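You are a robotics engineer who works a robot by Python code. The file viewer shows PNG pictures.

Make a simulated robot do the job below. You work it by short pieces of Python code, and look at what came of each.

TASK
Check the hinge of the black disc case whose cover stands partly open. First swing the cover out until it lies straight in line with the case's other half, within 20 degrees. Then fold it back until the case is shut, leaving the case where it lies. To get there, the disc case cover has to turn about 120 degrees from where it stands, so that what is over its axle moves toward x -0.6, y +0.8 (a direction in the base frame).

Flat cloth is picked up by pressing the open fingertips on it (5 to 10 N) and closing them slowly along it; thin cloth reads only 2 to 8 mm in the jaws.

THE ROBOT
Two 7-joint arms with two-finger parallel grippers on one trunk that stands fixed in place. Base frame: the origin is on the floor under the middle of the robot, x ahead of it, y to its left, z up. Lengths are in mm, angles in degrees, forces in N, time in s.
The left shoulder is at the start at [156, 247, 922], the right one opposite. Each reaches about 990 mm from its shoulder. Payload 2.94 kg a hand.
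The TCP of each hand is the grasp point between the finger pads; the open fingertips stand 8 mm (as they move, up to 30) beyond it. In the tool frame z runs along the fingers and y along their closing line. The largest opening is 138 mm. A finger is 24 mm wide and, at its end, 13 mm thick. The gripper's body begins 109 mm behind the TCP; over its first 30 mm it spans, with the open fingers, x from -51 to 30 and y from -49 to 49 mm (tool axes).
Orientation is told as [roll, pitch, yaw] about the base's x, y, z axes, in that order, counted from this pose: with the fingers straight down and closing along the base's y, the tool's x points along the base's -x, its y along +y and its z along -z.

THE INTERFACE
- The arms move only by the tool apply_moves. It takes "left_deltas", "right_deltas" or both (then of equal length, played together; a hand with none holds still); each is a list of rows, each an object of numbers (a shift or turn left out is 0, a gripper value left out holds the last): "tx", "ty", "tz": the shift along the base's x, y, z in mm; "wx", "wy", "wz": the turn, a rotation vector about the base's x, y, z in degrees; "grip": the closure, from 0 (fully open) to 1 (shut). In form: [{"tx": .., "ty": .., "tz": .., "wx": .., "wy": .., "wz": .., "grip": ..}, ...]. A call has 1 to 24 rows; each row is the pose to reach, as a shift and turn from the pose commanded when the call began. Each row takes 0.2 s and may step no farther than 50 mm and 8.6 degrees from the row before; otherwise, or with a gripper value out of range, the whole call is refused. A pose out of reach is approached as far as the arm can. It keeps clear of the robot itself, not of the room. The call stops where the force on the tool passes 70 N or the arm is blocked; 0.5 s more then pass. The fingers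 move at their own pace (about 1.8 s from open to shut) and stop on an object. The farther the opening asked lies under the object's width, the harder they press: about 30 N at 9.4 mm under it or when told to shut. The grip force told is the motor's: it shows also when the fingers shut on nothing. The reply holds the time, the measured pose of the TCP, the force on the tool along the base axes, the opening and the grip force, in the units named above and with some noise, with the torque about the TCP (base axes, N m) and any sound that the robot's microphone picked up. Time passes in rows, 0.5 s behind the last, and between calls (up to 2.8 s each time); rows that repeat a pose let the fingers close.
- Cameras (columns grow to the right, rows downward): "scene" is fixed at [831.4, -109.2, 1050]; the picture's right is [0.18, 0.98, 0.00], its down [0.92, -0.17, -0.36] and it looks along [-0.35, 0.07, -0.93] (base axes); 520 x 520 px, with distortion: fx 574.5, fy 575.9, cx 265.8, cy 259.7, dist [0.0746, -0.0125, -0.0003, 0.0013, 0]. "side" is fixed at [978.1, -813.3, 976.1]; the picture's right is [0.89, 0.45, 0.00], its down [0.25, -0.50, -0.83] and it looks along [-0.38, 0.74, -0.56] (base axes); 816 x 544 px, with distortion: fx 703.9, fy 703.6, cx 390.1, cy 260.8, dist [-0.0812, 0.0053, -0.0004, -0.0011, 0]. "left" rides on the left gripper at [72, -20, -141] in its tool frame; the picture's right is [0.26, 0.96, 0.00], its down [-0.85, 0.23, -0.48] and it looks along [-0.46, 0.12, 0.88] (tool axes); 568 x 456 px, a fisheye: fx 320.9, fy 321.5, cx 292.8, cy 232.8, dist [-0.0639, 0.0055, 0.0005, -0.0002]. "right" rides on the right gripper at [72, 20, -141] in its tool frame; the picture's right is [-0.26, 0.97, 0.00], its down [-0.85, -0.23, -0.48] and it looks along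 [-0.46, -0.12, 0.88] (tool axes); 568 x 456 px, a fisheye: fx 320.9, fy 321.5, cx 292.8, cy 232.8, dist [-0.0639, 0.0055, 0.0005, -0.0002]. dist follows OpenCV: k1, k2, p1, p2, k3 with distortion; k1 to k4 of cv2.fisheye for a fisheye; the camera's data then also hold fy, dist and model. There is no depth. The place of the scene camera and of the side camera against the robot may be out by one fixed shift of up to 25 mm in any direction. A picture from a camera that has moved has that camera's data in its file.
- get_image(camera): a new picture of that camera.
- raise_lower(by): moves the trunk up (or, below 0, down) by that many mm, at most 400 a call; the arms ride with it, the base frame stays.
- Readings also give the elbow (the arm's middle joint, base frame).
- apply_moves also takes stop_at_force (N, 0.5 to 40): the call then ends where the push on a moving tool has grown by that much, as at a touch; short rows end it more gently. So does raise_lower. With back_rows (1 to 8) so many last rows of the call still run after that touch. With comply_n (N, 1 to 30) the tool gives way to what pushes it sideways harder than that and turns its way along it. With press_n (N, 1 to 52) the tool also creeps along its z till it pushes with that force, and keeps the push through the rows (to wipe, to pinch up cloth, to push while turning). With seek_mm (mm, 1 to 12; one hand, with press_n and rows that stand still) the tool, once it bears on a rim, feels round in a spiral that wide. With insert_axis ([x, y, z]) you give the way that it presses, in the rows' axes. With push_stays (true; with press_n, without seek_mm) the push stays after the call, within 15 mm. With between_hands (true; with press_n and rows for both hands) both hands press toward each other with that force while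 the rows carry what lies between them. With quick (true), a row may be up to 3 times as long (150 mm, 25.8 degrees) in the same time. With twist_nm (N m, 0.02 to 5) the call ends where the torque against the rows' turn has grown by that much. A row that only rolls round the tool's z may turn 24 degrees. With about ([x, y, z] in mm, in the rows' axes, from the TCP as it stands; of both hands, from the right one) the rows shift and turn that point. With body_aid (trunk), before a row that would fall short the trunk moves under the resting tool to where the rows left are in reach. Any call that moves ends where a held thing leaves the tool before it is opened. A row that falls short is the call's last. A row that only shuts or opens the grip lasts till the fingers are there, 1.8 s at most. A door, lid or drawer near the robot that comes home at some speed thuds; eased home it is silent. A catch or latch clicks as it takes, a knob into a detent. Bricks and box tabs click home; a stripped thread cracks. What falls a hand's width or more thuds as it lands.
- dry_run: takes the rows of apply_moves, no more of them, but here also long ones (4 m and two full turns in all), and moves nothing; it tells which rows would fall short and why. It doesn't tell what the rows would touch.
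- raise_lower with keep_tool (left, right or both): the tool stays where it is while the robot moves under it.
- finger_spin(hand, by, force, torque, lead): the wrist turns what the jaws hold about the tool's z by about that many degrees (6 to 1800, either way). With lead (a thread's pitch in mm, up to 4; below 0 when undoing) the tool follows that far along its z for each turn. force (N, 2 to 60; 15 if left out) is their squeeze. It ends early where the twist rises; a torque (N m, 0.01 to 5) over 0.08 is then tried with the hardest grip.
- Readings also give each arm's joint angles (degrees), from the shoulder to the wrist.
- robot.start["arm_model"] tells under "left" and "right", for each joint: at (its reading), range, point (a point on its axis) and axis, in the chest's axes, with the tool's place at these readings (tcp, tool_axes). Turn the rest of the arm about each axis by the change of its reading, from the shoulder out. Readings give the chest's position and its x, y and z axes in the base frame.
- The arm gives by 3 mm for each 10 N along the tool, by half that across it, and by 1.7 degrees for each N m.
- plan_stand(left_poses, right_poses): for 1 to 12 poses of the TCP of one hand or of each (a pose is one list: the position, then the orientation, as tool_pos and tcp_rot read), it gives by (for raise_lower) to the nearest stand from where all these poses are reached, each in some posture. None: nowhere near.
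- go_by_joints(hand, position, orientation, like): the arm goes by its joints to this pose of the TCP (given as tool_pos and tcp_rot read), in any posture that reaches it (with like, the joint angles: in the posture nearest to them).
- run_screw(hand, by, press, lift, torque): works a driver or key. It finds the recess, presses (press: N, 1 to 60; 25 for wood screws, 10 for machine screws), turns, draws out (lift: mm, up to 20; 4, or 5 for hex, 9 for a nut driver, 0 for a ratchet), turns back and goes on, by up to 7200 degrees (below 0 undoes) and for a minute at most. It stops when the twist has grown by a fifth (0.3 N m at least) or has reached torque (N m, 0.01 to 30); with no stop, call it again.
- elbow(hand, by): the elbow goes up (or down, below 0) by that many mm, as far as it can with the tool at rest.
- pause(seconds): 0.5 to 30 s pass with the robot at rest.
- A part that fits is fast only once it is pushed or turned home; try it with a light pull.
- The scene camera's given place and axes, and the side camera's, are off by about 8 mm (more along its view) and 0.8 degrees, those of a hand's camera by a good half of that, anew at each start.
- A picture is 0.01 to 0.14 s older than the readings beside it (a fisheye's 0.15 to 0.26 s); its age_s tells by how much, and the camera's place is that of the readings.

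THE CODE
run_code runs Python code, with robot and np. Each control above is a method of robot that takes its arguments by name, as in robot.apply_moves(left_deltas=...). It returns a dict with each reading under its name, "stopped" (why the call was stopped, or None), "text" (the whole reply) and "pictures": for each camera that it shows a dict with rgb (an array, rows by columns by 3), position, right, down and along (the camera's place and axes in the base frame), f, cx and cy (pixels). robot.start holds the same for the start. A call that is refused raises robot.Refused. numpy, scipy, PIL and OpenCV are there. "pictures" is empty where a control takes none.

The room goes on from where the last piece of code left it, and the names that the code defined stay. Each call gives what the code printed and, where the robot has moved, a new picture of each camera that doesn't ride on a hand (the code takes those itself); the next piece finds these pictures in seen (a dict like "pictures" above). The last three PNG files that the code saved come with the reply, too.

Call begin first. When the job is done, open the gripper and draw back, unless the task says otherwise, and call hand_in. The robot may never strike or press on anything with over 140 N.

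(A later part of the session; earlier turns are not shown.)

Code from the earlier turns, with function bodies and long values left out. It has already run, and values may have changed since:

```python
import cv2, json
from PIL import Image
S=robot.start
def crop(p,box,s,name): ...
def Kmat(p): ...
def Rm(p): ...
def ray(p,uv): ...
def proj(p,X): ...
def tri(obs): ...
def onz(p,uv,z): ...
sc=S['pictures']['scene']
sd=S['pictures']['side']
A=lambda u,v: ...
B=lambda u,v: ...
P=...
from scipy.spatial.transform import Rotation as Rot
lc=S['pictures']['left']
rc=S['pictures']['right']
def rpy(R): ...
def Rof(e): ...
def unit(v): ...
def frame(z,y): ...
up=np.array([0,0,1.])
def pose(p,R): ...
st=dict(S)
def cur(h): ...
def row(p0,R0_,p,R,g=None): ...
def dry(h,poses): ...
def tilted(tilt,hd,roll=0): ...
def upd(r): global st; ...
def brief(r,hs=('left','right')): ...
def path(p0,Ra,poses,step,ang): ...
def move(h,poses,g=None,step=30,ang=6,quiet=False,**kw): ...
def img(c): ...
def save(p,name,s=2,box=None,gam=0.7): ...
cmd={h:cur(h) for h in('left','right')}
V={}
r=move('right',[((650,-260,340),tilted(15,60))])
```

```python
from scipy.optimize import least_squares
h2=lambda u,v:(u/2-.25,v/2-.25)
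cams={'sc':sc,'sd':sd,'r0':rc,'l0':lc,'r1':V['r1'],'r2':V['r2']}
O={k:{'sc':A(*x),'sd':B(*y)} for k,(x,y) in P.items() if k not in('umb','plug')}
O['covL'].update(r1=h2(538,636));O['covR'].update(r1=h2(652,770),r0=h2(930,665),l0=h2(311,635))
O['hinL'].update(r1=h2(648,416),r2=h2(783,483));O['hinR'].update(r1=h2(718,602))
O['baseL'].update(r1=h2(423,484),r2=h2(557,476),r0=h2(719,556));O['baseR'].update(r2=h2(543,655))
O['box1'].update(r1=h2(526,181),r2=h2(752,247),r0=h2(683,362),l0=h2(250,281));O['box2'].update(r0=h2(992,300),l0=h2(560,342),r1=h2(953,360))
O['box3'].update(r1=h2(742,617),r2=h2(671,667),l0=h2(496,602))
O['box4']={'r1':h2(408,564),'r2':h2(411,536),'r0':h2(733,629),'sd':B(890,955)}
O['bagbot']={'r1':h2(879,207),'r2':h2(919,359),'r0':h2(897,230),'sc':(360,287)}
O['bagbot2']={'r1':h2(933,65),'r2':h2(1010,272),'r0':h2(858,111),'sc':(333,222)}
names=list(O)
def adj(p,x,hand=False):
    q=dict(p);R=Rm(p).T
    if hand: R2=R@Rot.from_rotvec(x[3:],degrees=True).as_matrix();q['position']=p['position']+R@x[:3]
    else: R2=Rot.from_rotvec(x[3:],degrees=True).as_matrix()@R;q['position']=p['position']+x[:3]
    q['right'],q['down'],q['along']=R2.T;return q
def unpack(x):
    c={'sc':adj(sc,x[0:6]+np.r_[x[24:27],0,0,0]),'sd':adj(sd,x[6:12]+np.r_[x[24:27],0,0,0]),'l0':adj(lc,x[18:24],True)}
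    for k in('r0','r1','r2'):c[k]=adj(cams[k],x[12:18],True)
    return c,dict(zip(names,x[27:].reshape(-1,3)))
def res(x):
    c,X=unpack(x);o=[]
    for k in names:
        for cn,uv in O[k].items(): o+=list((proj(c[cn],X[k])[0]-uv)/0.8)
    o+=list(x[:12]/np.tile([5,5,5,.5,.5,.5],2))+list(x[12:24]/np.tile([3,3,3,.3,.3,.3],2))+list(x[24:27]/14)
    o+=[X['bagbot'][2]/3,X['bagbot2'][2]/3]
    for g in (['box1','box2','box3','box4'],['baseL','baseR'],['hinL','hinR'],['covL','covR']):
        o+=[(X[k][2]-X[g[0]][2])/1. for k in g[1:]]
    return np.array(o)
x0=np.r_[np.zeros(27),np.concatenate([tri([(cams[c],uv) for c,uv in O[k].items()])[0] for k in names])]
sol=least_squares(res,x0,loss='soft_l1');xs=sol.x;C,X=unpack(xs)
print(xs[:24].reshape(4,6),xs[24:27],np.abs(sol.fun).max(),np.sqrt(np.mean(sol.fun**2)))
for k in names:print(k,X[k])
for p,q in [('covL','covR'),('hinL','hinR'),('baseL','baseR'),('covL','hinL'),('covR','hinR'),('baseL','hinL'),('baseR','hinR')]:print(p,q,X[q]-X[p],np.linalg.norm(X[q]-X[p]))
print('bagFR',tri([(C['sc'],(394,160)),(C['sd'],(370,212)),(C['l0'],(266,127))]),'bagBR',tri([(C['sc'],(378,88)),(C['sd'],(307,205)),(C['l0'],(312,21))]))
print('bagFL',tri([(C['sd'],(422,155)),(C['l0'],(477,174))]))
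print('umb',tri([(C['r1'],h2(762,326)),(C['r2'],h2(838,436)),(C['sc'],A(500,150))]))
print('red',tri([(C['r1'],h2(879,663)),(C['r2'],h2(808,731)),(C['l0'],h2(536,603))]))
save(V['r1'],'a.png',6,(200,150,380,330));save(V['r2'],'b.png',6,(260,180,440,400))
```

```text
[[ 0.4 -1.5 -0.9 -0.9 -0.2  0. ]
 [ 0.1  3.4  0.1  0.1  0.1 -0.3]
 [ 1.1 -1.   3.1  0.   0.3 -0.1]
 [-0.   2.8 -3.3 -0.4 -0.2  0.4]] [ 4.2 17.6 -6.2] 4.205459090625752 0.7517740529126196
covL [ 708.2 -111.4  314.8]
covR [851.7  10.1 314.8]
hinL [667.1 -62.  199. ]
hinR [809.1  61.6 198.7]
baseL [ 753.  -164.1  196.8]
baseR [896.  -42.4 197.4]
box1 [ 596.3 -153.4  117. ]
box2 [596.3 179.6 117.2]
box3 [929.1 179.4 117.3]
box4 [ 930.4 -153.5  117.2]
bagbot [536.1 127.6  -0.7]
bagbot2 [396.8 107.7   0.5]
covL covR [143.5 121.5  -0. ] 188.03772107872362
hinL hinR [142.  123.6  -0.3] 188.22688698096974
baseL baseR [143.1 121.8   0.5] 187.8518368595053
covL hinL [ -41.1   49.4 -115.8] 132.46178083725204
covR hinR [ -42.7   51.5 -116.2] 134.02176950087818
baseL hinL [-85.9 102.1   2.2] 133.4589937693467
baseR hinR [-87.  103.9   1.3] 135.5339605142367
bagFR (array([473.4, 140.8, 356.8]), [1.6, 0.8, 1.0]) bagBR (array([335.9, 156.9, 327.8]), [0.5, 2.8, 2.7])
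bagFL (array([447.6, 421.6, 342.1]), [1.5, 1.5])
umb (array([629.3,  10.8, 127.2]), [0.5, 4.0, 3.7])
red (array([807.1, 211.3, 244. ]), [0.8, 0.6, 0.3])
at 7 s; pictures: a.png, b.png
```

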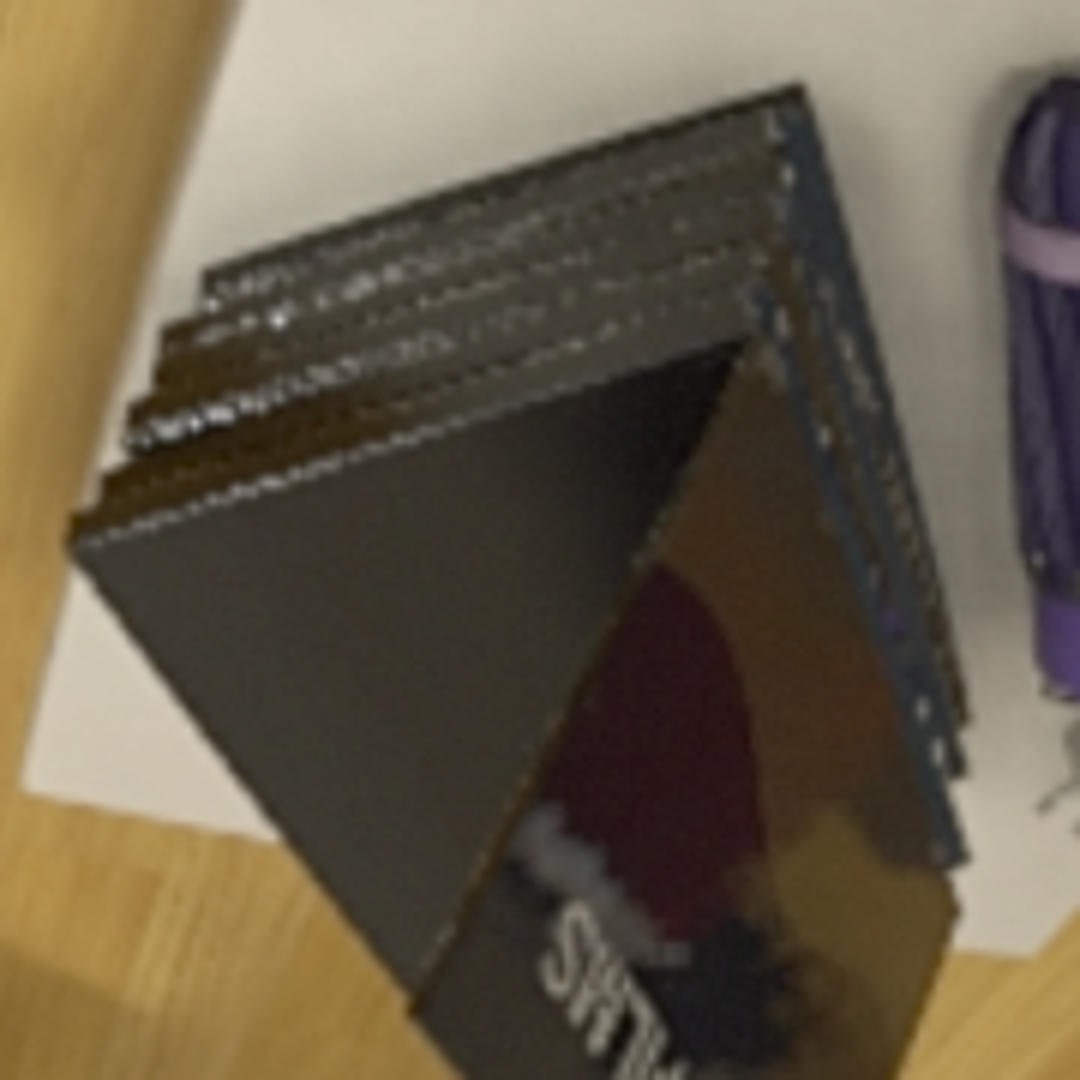

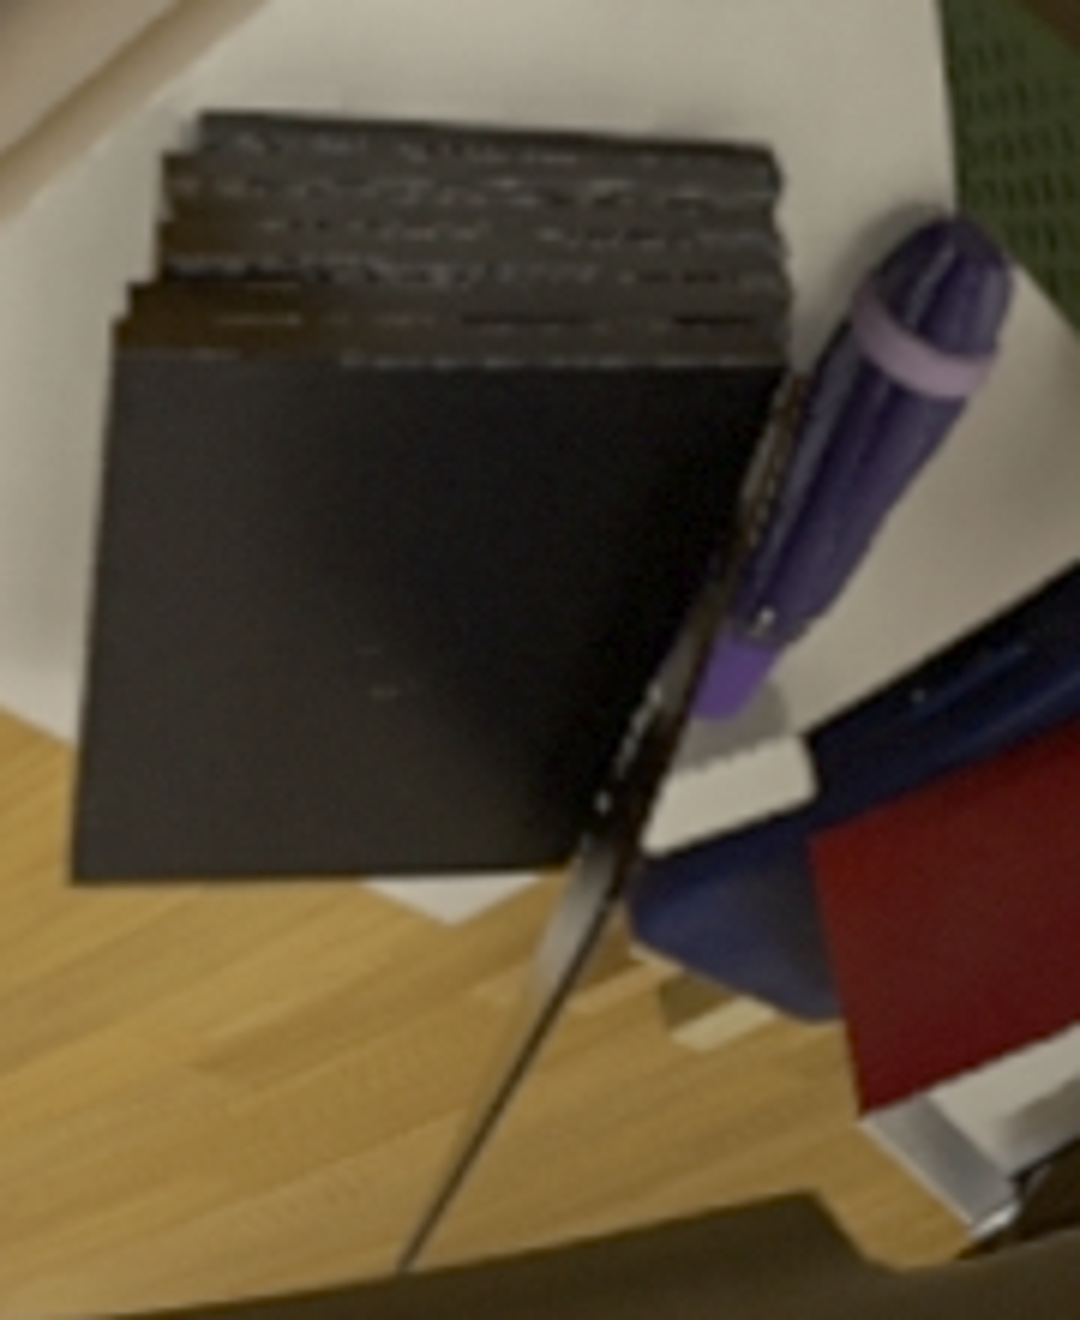

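```python
a=unit([143,122.3,0]);n=np.array([-a[1],a[0],0]);H=np.array([667.,-62,198]);hda=np.degrees(np.arctan2(a[1],a[0]))
def Wp(s,m,h): return H+a*s+n*m+up*h
def loc(p): d=np.array(p)-H;return np.array([d@a,d@n,d[2]])
def er(th): t=np.radians(th);return -n*np.cos(t)+up*np.sin(t)
def et(th): t=np.radians(th);return n*np.sin(t)+up*np.cos(t)
Rh=tilted(32,80)
tipH=Wp(50,-106,0)
for tl,hd in [(32,80),(30,90),(35,100),(25,70)]:
    R=tilted(tl,hd);print(tl,hd,dry('right',[(tipH-R[:,2]*30+up*40,R),(tipH-R[:,2]*30,R)]))
r=move('right',[cmd['right']],g=1)
r=move('right',[((730,-250,300),Rh)],g=1)
robot.pause(seconds=0.5);V['r3']=img('right');save(V['r3'],'a.png')
```

```text
32 80 every row is in reach
30 90 every row is in reach
35 100 every row is in reach
25 70 every row is in reach
t 10.3 stopped None
  right [652.2, -260.9, 337.1] [0.3, -15.1, 60.1] F [-0.9, 0.3, -0.2] w 0.0 18.2
resync time: 12.0
left_tool_pos: [545.2, 187.4, 478.6]
left_tcp_rot: [2.0, 4.9, 4.4]
left_force: [0.6, -0.2, -0.8]
left_wrist_torque: [-0.04, 0.03, 0.02]
left_grip_width: 137.8
left_finger_force: 0.0
left_joint angles: [53.8, 52.9, -34.3, 146.4, 67.9, -117.0, 90.3]
left_elbow: [396.3, 489.8, 626.7]
right_tool_pos: [739.2, -259.3, 286.8]
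right_tcp_rot: [1.4, -31.2, 78.3]
right_force: [0.1, -1.0, 0.3]
right_wrist_torque: [0.06, 0.01, 0.01]
right_grip_width: 0.0
right_finger_force: 18.3
right_joint angles: [50.7, 61.6, -41.7, 95.8, 83.8, -53.0, -50.6]
right_elbow: [370.7, -528.8, 659.7]
right joints allow a turn about the tool's z of: [230.0, -110.0]
trunk travel left (down, up): [-14.0, 720.0]
chest position: [221.2, -0.2, 842.8]
chest axes: [[0.8581, 0.0001, -0.5136], [-0.0002, 1.0, 0.0], [0.5136, 0.0001, 0.8581]]
t 12.0 stopped None
  right [739.2, -259.3, 286.8] [1.4, -31.2, 78.3] F [0.1, -1.0, 0.3] w 0.0 18.3
at 13 s; pictures: scene, side, a.png
```

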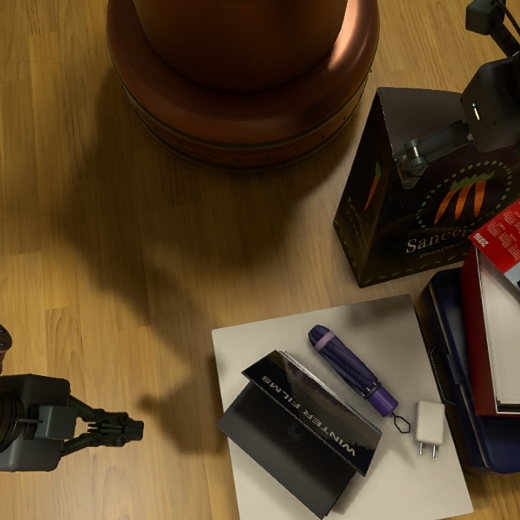

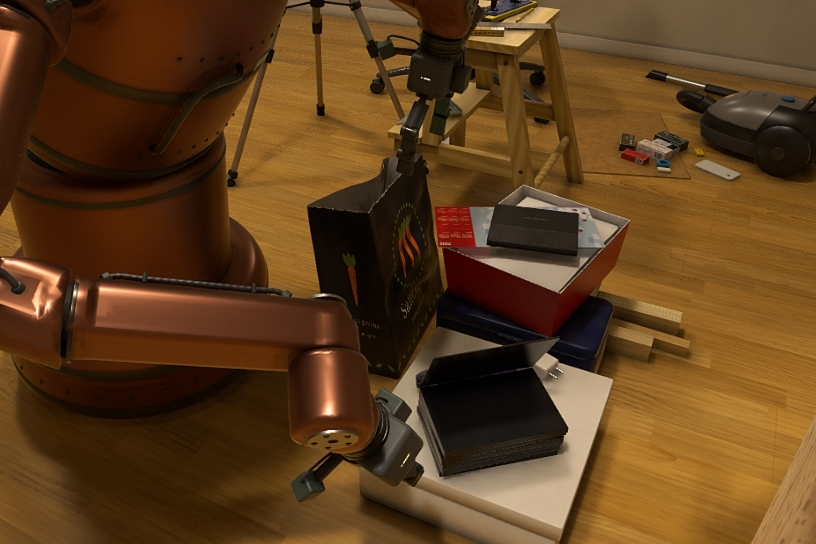

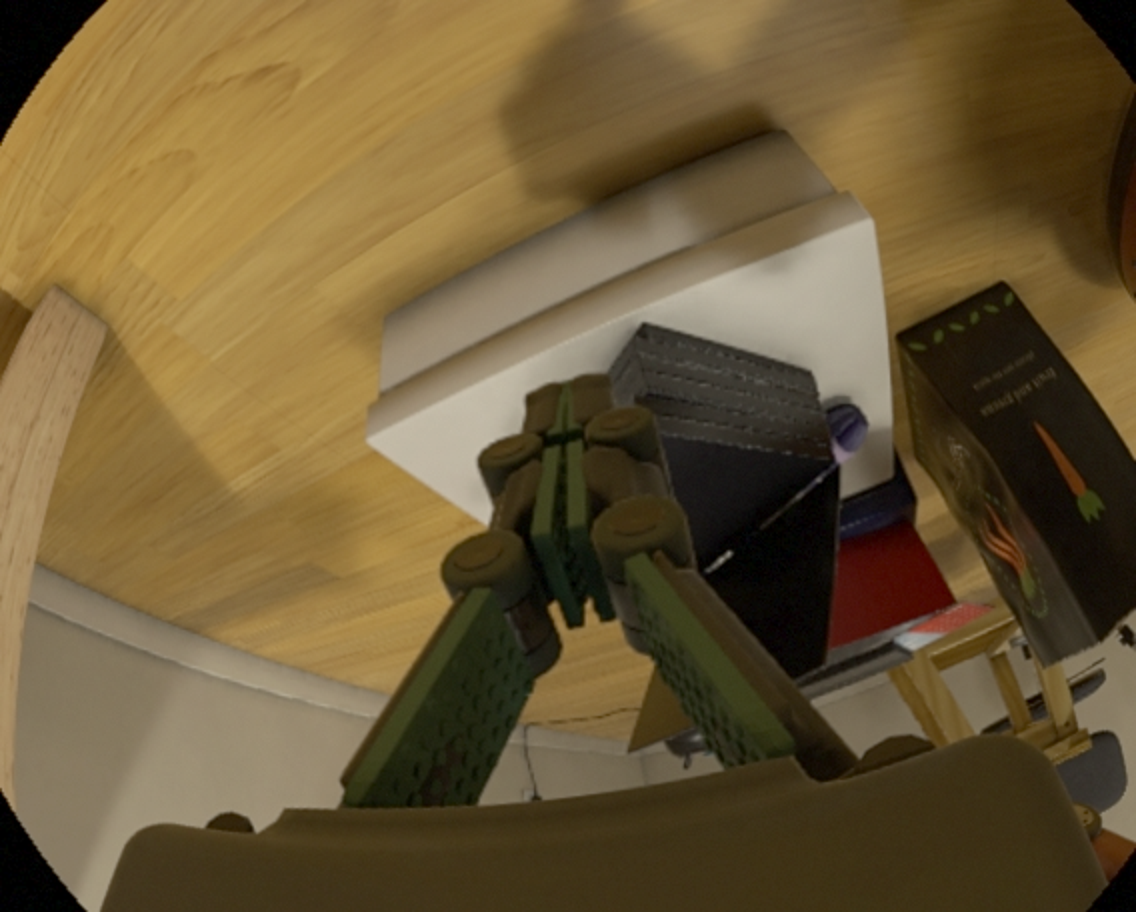

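```python
r=upd(robot.pause(seconds=1));print(r['text'])
def fix(p,which):
    if which=='scene':return adj(p,xs[0:6]+np.r_[xs[24:27],0,0,0])
    if which=='side':return adj(p,xs[6:12]+np.r_[xs[24:27],0,0,0])
    return adj(p,xs[12:18] if which=='right' else xs[18:24],True)
p=fix(img('scene'),'scene');pr=fix(img('right'),'right')
T,R=cur('right')
for d in(0,10,20,30):print(d,proj(p,T+R[:,2]*d),proj(pr,T+R[:,2]*d+R[:,0]*12)*2)
save(p,'a.png',5,(40,360,240,500))
```

```text
time: 13.5
left_tool_pos: [535.2, 168.6, 494.2]
left_tcp_rot: [2.6, 15.3, 0.2]
left_force: [-0.9, -0.2, 0.3]
left_mean force: [-0.6, -0.28, 0.23]
left_wrist_torque: [0.01, 0.05, -0.01]
left_grip_width: 137.8
left_finger_force: 0.0
left_joint angles: [62.2, 53.4, -35.4, 145.7, 85.3, -117.5, 95.4]
left_elbow: [435.7, 477.2, 653.4]
right_tool_pos: [729.6, -247.1, 305.2]
right_tcp_rot: [-0.3, -32.3, 80.9]
right_force: [0.1, -0.5, -0.4]
right_mean force: [-0.24, 0.12, 0.45]
right_wrist_torque: [0.03, 0.01, 0.01]
right_grip_width: 0.0
right_finger_force: 18.3
right_joint angles: [46.9, 66.2, -39.3, 106.1, 80.8, -50.6, -46.7]
right_elbow: [351.2, -550.5, 672.9]
trunk travel left (down, up): [-14.0, 720.0]
chest position: [248.6, -0.3, 838.6]
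chest axes: [[0.8404, 0.0001, -0.5419], [0.0, 1.0, 0.0002], [0.5419, -0.0002, 0.8404]]
0 [[137.8 411.2]] [[565.1 418.6]]
10 [[143.5 411.8]] [[566.1 402.3]]
20 [[149.2 412.4]] [[567.  387.8]]
30 [[154.7 413. ]] [[567.8 374.7]]
at 14 s; pictures: scene, side, a.png
```

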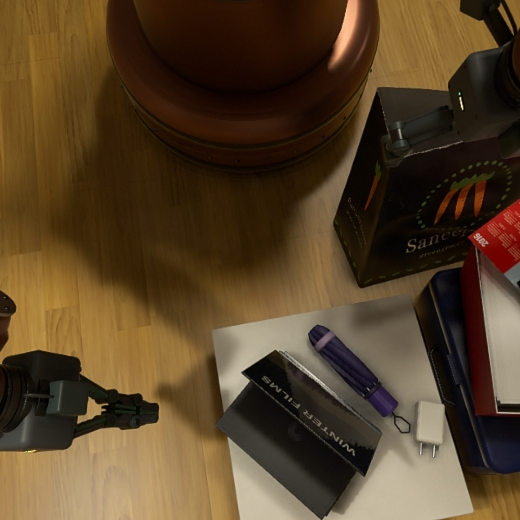

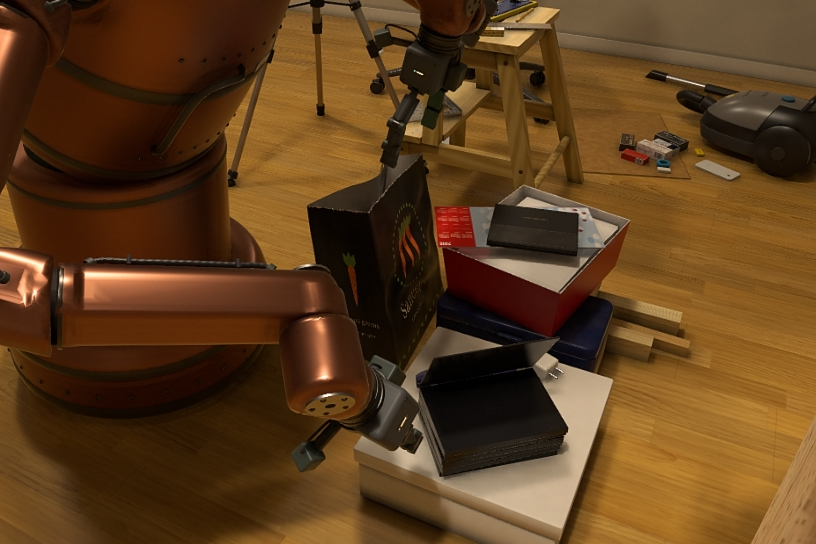

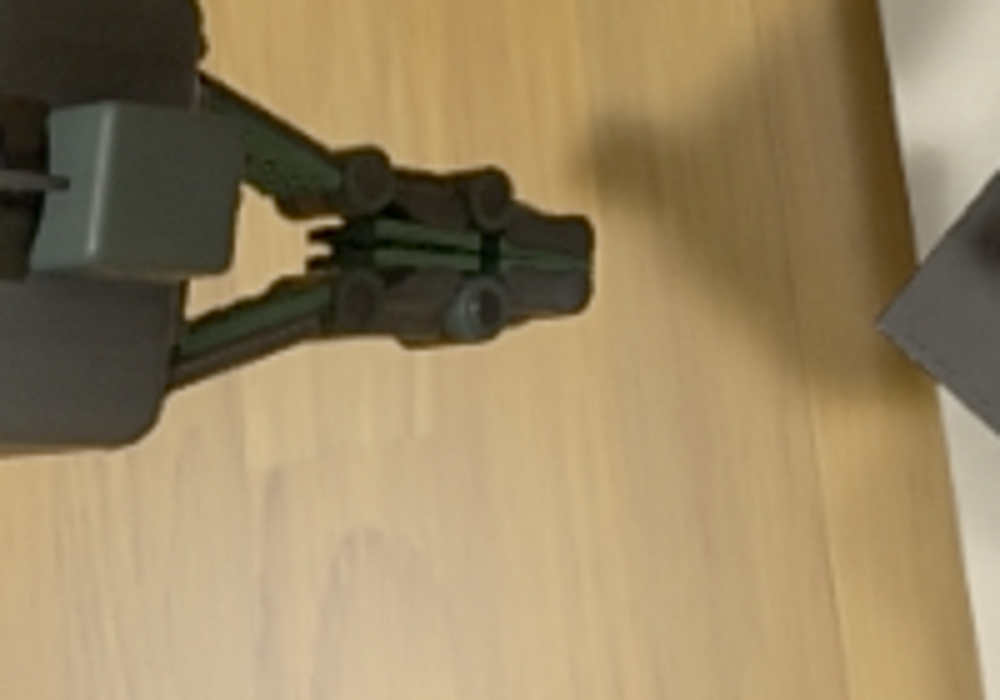

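```python
TL=27.
cmd={h:cur(h) for h in('left','right')}
def tp(tip,R): return (np.array(tip)-R[:,2]*TL,R)
def settle(t=1.0,show=True):
    r=upd(robot.pause(seconds=t))
    if show:
        for h in('left','right'):
            T,R=cur(h);print(h,'tip loc',loc(T+R[:,2]*TL),'err',T-cmd[h][0],round(np.degrees(Rot.from_matrix(R@cmd[h][1].T).magnitude()),1),'F',r.get(h+'_mean force'),'J',r[h+'_joint angles'])
        print('chest',r['chest position'])
    return r
RL=tilted(15,hda);Rh=tilted(38,80)
print(dry('left',[tp(Wp(60,60,260),tilted(10,15)),tp(Wp(125,-60,210),RL),tp(Wp(125,-90,97),RL),tp(Wp(125,-15,115),RL),tp(Wp(125,100,10),RL)]))
r=move('left',[tp(Wp(60,60,260),tilted(10,15)),tp(Wp(125,-60,210),RL)],g=1,step=15,ang=3)
settle(1.5);
```

```text
every row is in reach
resync time: 17.4
left_tool_pos: [543.5, 134.9, 490.3]
left_tcp_rot: [-5.9, 15.5, 2.3]
left_force: [-0.8, 1.4, 0.2]
left_wrist_torque: [0.0, -0.02, 0.01]
left_grip_width: 0.3
left_finger_force: 22.2
left_joint angles: [56.3, 47.2, -28.6, 145.8, 81.4, -116.8, 94.8]
left_elbow: [413.1, 460.7, 611.5]
left hand out of reach, approached as far as the arm can: row 1 (row 1: the arm would meet the robot's body; short by 7.0 mm and 1.0 degrees)
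right_tool_pos: [732.7, -251.6, 294.5]
right_tcp_rot: [0.7, -31.8, 79.9]
right_force: [0.5, 0.0, 0.4]
right_wrist_torque: [0.01, 0.02, -0.01]
right_grip_width: 0.0
right_finger_force: 18.5
right_joint angles: [45.9, 65.3, -37.9, 105.7, 79.9, -51.4, -46.6]
right_elbow: [347.2, -550.8, 665.5]
left joints allow a turn about the tool's z of: [250.0, -80.0]
trunk travel left (down, up): [-14.0, 720.0]
chest position: [258.7, -0.4, 837.5]
chest axes: [[0.8333, 0.0001, -0.5529], [-0.0002, 1.0, -0.0001], [0.5529, 0.0002, 0.8333]]
stops so far: 1
stopped in row 2 (left hand): the arm was blocked; the commanded pose is now the measured one
t 17.4 stopped stopped in row 2 (left hand): the arm was blocked; the commanded pose is now the measured one
  left [543.5, 134.9, 490.3] [-5.9, 15.5, 2.3] F [-0.8, 1.4, 0.2] w 0.3 22.2
  ! left hand out of reach, approached as far as the arm can: row 1 (row 1: the arm would meet the robot's body; short by 7.0 mm and 1.0 degrees)
left tip loc [ 27.1 234.  267.3] err [-1.1  1.6  0.9] 0.4 F [0.0, -0.12, -0.05] J [56.3, 47.4, -28.8, 145.5, 81.3, -116.6, 94.5]
right tip loc [ -62.5 -175.2   75.9] err [ 1.6 -2.8 -8.4] 0.7 F [-0.02, 0.15, 0.27] J [46.4, 65.0, -38.2, 105.1, 80.4, -51.7, -47.3]
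chest [252.0, -1.4, 838.7]
at 19 s; pictures: scene, side
```

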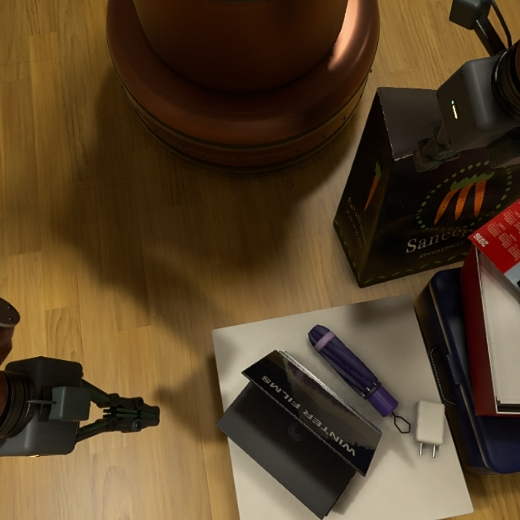

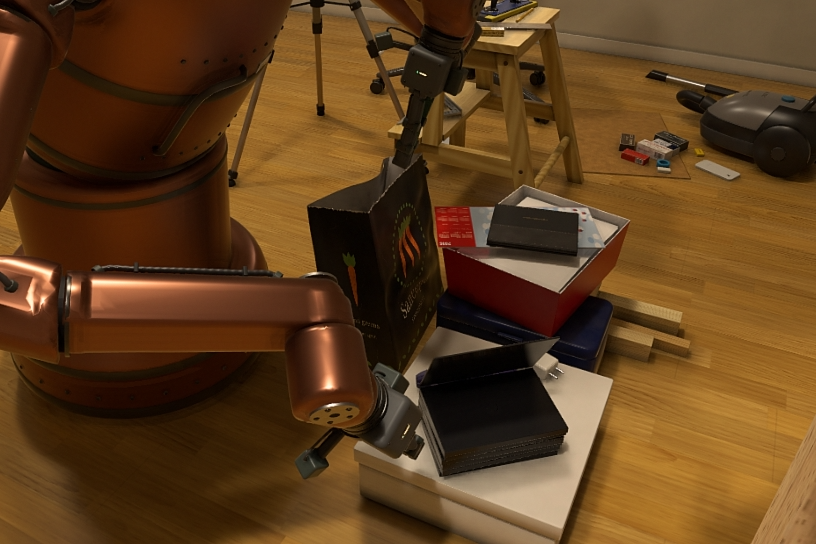

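```python
cmd={h:cur(h) for h in('left','right')}
T,R=cmd['left']
for d,w in [((60,0,-20),0),((80,10,-30),-5),((120,0,-40),-12),((60,30,-30),0)]:
    R2=Rot.from_euler('y',w,degrees=True).as_matrix()@R
    print(d,w,dry('left',path(T,R,[(T+d,R2)],20,4)))
```

```text
(60, 0, -20) 0 every row is in reach
(80, 10, -30) -5 every row is in reach
(120, 0, -40) -12 every row is in reach
(60, 30, -30) 0 every row is in reach
at 19 s; pictures: scene, side
```

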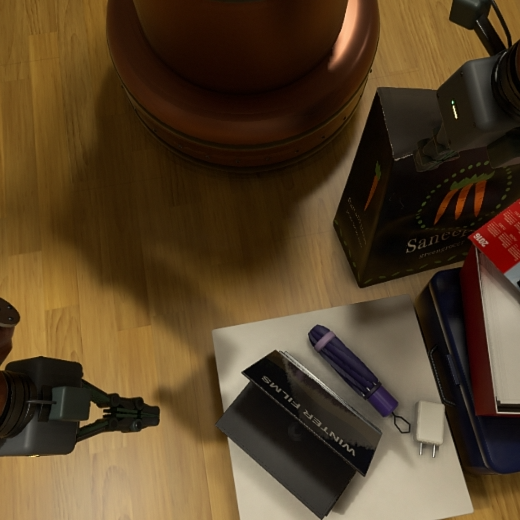

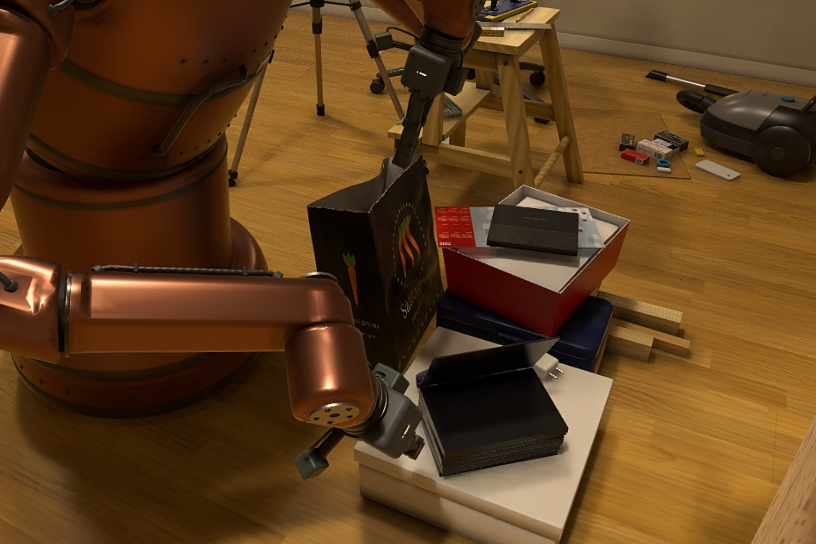

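```python
R2=Rot.from_euler('y',-12,degrees=True).as_matrix()@R
r=move('left',[(T+[150,0,-50],R2)],step=12,ang=2)
settle(1.5)
print(dry('left',path(*cmd['left'],[tp(Wp(125,-50,200),RL)],25,5)))
```

```text
t 22.9 stopped None
  left [690.8, 137.7, 441.6] [-6.2, 3.5, 2.0] F [0.6, 0.6, -0.2] w 0.3 21.9
left tip loc [144.6 135.2 216.9] err [-1.8  1.2  0.5] 0.5 F [-0.13, -0.2, -0.09] J [68.9, 55.5, -45.4, 127.7, 67.5, -96.4, 79.3]
right tip loc [ -62.2 -176.6   76.2] err [ 1.  -0.9  0.3] 0.2 F [-0.03, 0.04, -0.01] J [45.6, 65.6, -37.7, 106.3, 79.7, -51.2, -46.5]
chest [259.0, 0.3, 838.1]
every row is in reach
at 24 s; pictures: scene, side
```

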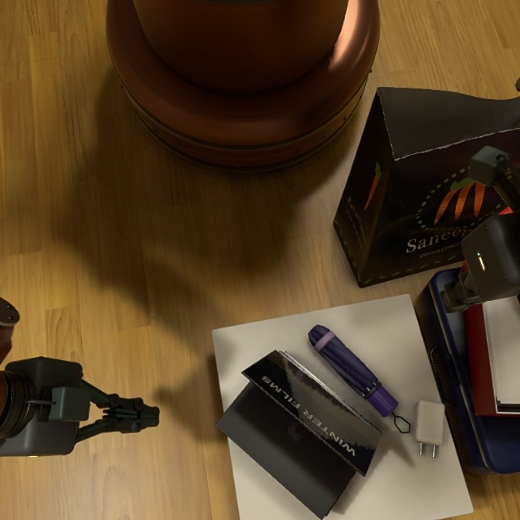

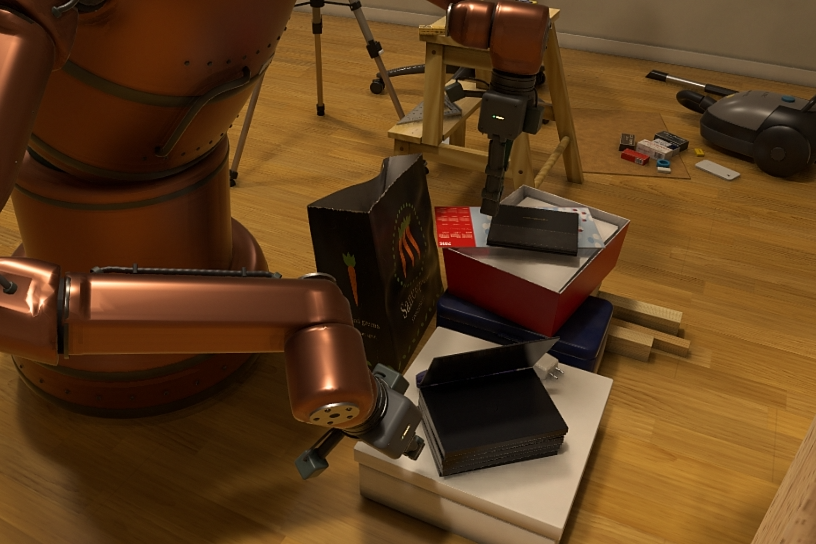

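```python
r=move('left',[tp(Wp(125,-92,175),RL)],step=12,ang=2.5)
settle(1.0)
r=move('right',[tp(Wp(20,-150,55),Rh),tp(Wp(50,-108,35),Rh)],step=8,ang=1.5)
settle(1.5)
V['l4']=img('left');V['r4']=img('right');save(V['l4'],'a.png');save(V['r4'],'b.png')
```

```text
t 29.6 stopped None
  left [816.2, -55.8, 399.8] [0.4, -15.0, 40.3] F [0.5, -0.6, 0.1] w 0.3 21.4
left tip loc [124.6 -92.2 175.6] err [-0.1 -0.5  0.6] 0.4 F [0.48, 0.2, 0.0] J [86.6, 17.5, -60.6, 86.1, 38.9, -103.9, 116.5]
right tip loc [ -62.5 -176.5   76.1] err [ 0.8 -1.   0.2] 0.2 F [-0.06, 0.05, -0.1] J [45.4, 65.7, -37.6, 106.5, 79.5, -51.1, -46.3]
chest [261.9, -0.5, 838.6]
t 34.8 stopped None
  right [773.7, -128.6, 254.3] [0.0, -38.4, 80.0] F [0.9, -0.1, -0.5] w 0.0 18.8
left tip loc [124.9 -90.5 175.3] err [-0.9  1.   0.3] 0.4 F [-0.1, -0.18, 0.15] J [86.6, 17.6, -60.5, 86.3, 38.9, -104.0, 116.5]
right tip loc [  50.7 -109.9   34.6] err [ 1.8 -1.2 -0.5] 0.4 F [0.05, -0.22, 0.03] J [53.1, 49.1, -43.0, 95.3, 73.4, -48.6, -45.2]
chest [262.5, -0.1, 839.3]
at 36 s; pictures: scene, side, a.png, b.png
```

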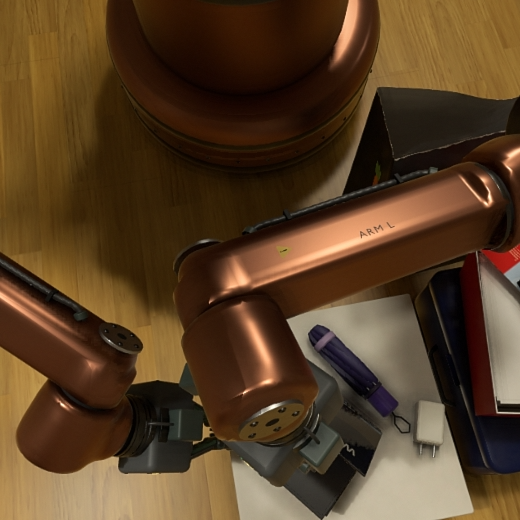

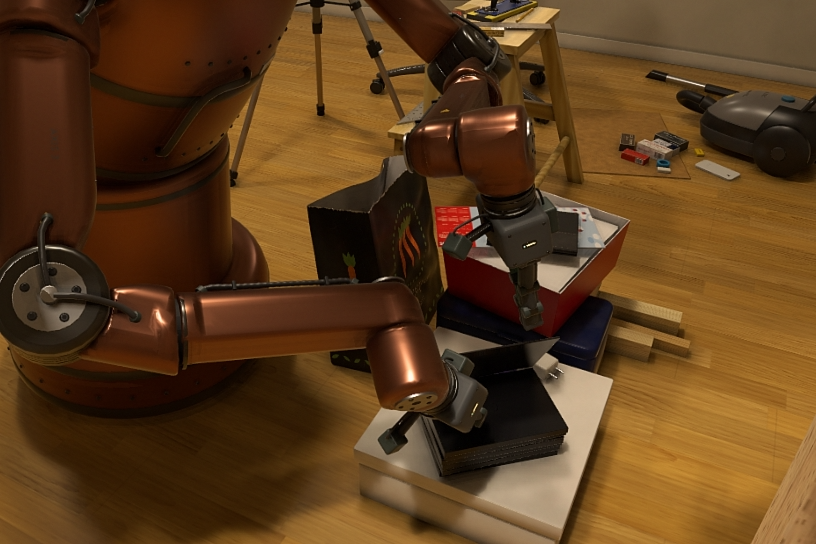

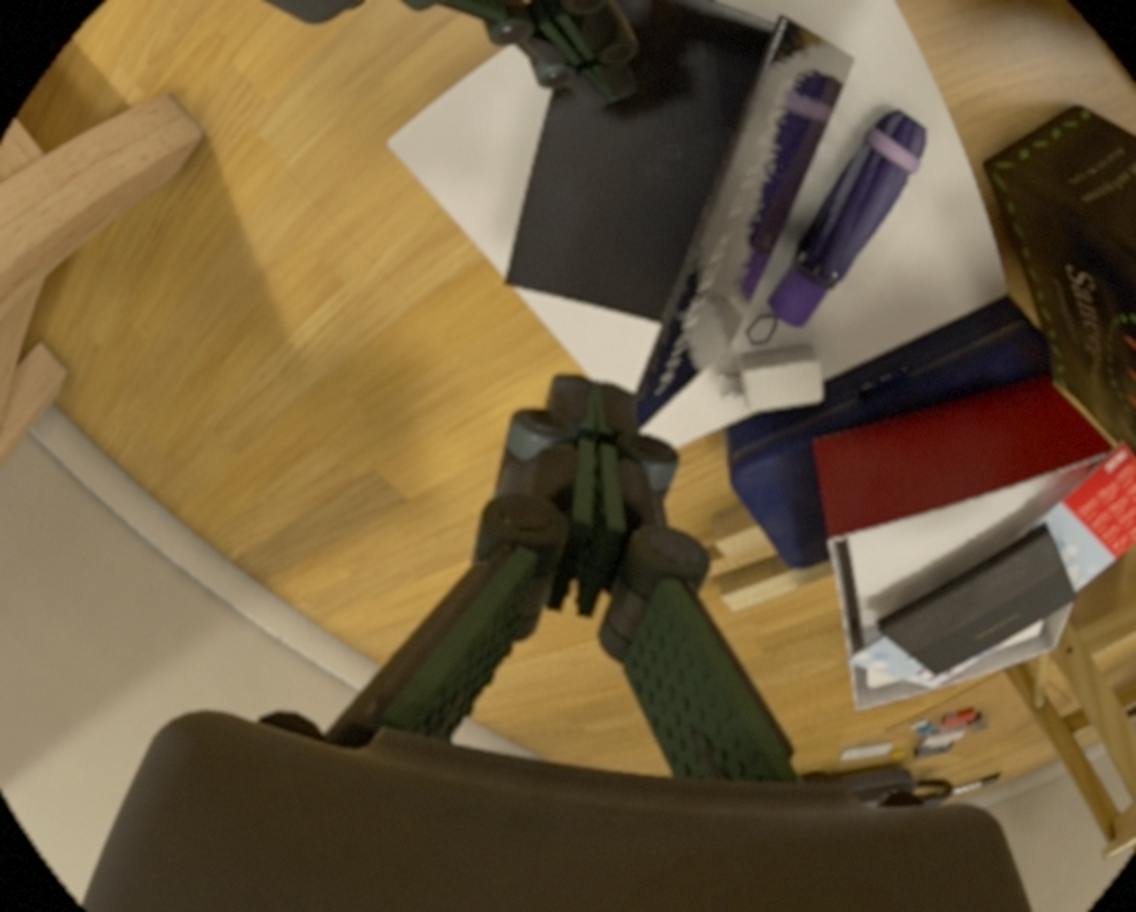

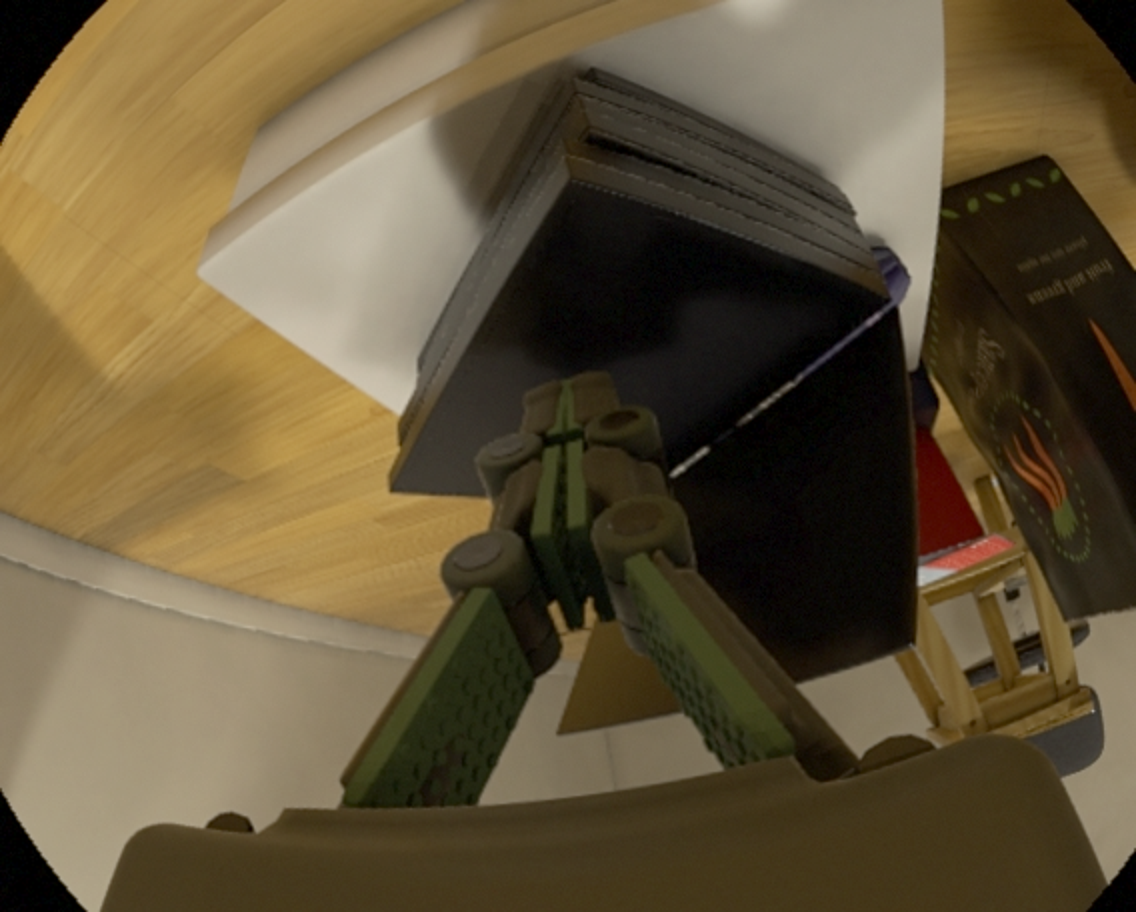

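```python
def overlay(p,th,name,s=2,box=None,extra=[]):
    im=(255*(p['rgb']/255.)**.65).astype(np.uint8);box=box or (0,0,im.shape[1],im.shape[0])
    im=cv2.resize(im[box[1]:box[3],box[0]:box[2]],None,fx=s,fy=s,interpolation=cv2.INTER_CUBIC)
    pts=[(Wp(ss,m,-1),(0,255,0)) for ss in(0,188) for m in (0,-134)]
    for t in np.atleast_1d(th): pts+=[(Wp(ss,0,0)+er(t)*134,(255,0,0)) for ss in(0,188)]
    for X_,c in pts+extra:
        u=(proj(p,X_)[0]-box[:2]+.5)*s-.5
        cv2.circle(im,(int(u[0]),int(u[1])),5,c,1)
    Image.fromarray(im).save(name)
overlay(fix(V['l4'],'left'),60.5,'a.png');overlay(fix(V['r4'],'right'),60.5,'b.png')
print(st['left_elbow'],st['right_elbow'])
T,R=cmd['right']
r=move('right',[(T+[0,0,-15],R)],step=4)
T,R=cmd['right']
r=move('right',[(T+[0,0,-22],R)],step=1,stop_at_force=2.5)
settle(0.8);
```

```text
[535.4, 222.0, 659.1] [395.1, -470.2, 604.5]
t 37.4 stopped None
  right [775.0, -128.7, 239.1] [0.0, -38.0, 79.9] F [0.2, -0.4, -0.4] w 0.0 18.3
resync time: 40.9
left_tool_pos: [816.8, -52.3, 401.3]
left_tcp_rot: [0.3, -14.8, 40.3]
left_force: [-0.2, 0.4, 0.1]
left_wrist_torque: [0.0, 0.01, 0.02]
left_grip_width: 0.3
left_finger_force: 22.4
left_joint angles: [86.6, 17.7, -60.4, 86.4, 39.0, -104.1, 116.4]
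left_elbow: [536.9, 222.4, 659.5]
right_tool_pos: [773.7, -128.9, 227.2]
right_tcp_rot: [-0.1, -38.3, 79.8]
right_force: [0.2, 0.0, 1.8]
right_wrist_torque: [0.02, -0.02, -0.04]
right_grip_width: 0.0
right_finger_force: 24.0
right_joint angles: [51.5, 45.1, -40.5, 90.7, 72.4, -49.5, -49.6]
right_elbow: [387.8, -454.6, 583.1]
right joints allow a turn about the tool's z of: [240.0, -110.0]
trunk travel left (down, up): [-14.0, 720.0]
chest position: [261.2, -0.8, 838.8]
chest axes: [[0.8321, 0.0003, -0.5546], [-0.0001, 1.0, 0.0004], [0.5546, -0.0003, 0.8321]]
stops so far: 1
stopped in row 15 (right hand): the force on the tool changed by as much as was asked; the commanded pose now lies on the row's line, as far along as the tool got
t 40.9 stopped stopped in row 15 (right hand): the force on the tool changed by as much as was asked; the commanded pose now lies on the row's line, as far along as the tool got
  right [773.7, -128.9, 227.2] [-0.1, -38.3, 79.8] F [0.2, 0.0, 1.8] w 0.0 24.0
left tip loc [126.8 -90.1 176.9] err [0.3 2.5 1.9] 0.5 F [-0.11, 0.0, 0.05] J [86.6, 17.7, -60.4, 86.4, 39.0, -104.0, 116.4]
right tip loc [  50.5 -109.6    8. ] err [-0.1  0.   0. ] 0.0 F [0.06, -0.2, 2.0] J [51.5, 45.2, -40.6, 90.7, 72.4, -49.5, -49.5]
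chest [261.4, -0.8, 838.7]
at 42 s; pictures: scene, side, a.png, b.png
```

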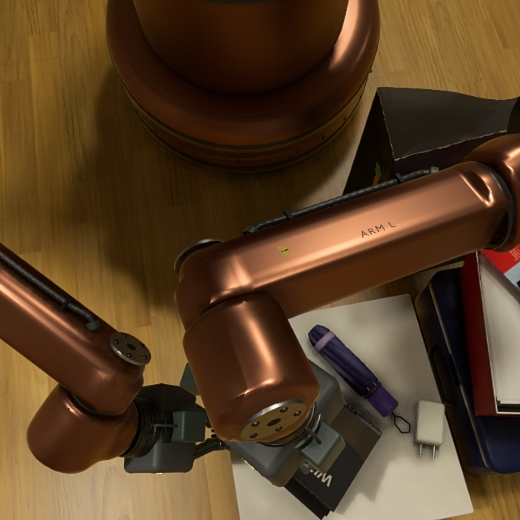

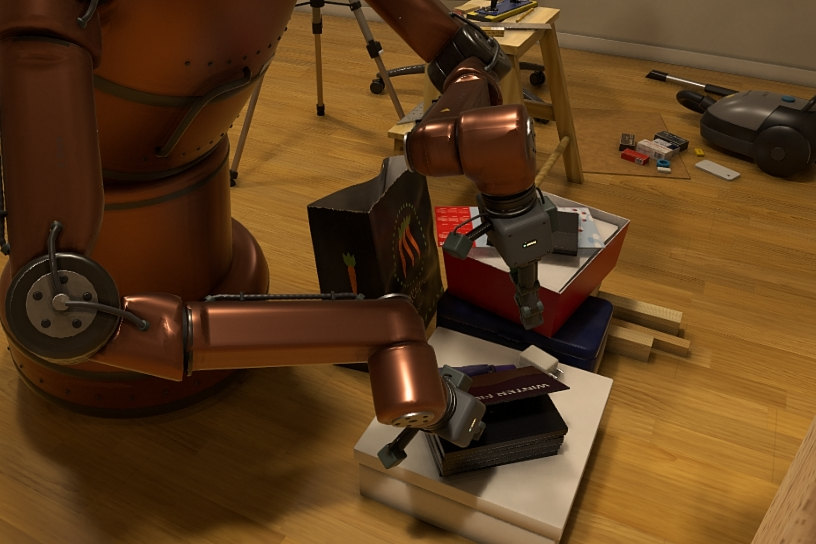

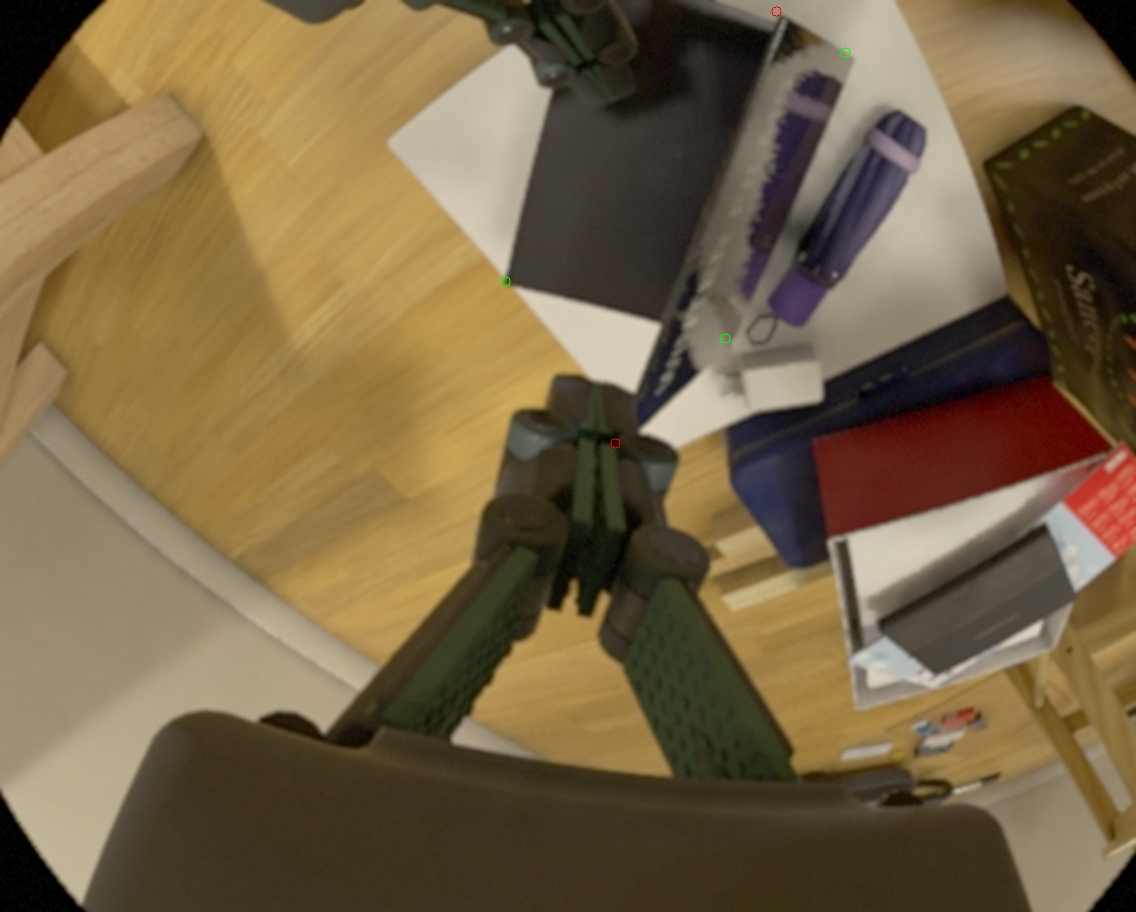

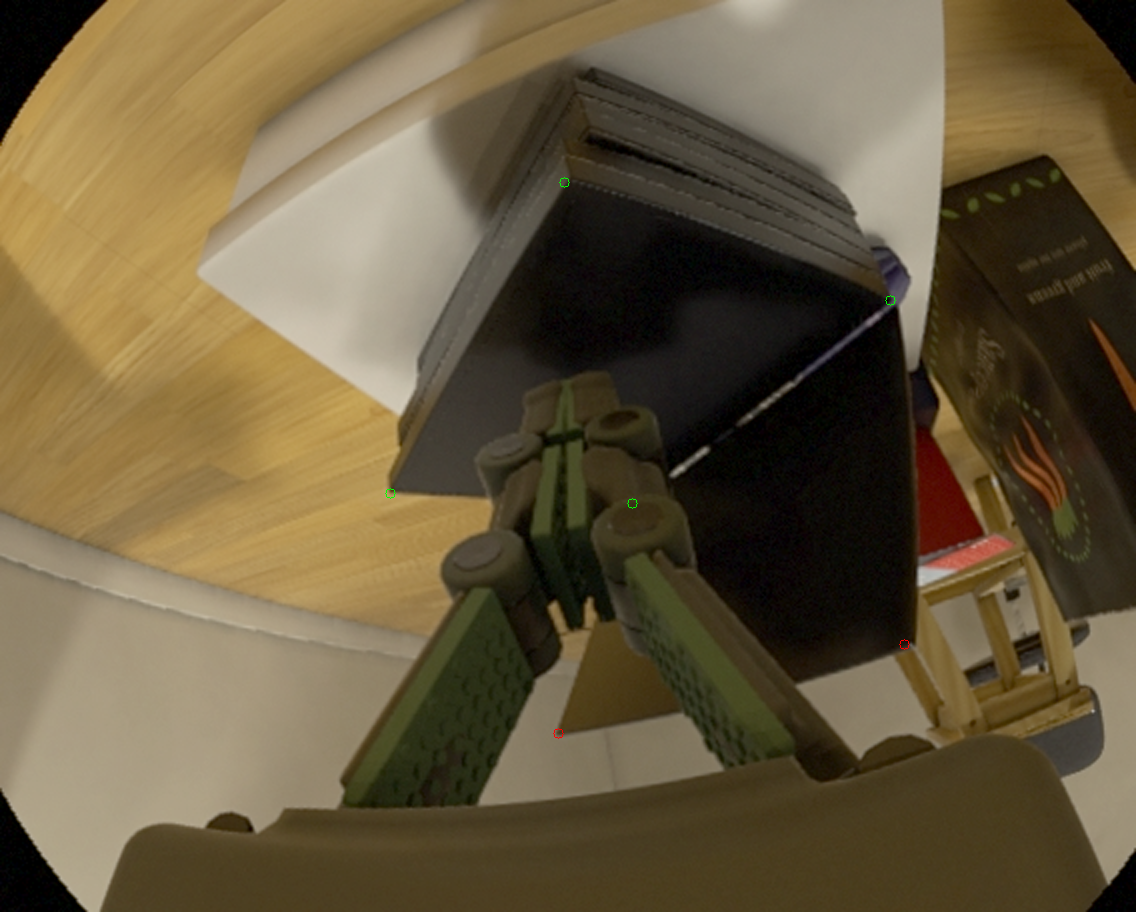

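```python
V['l5']=img('left');V['r5']=img('right');V['s5']=img('side')
overlay(fix(V['l5'],'left'),[20,25,30,35,40],'a.png');overlay(fix(V['r5'],'right'),[20,25,30,35,40],'b.png');overlay(fix(V['s5'],'side'),[20,25,30,35,40,60.5],'c.png',5,(370,310,600,500))
```

```text
at 42 s; pictures: a.png, b.png, c.png
```

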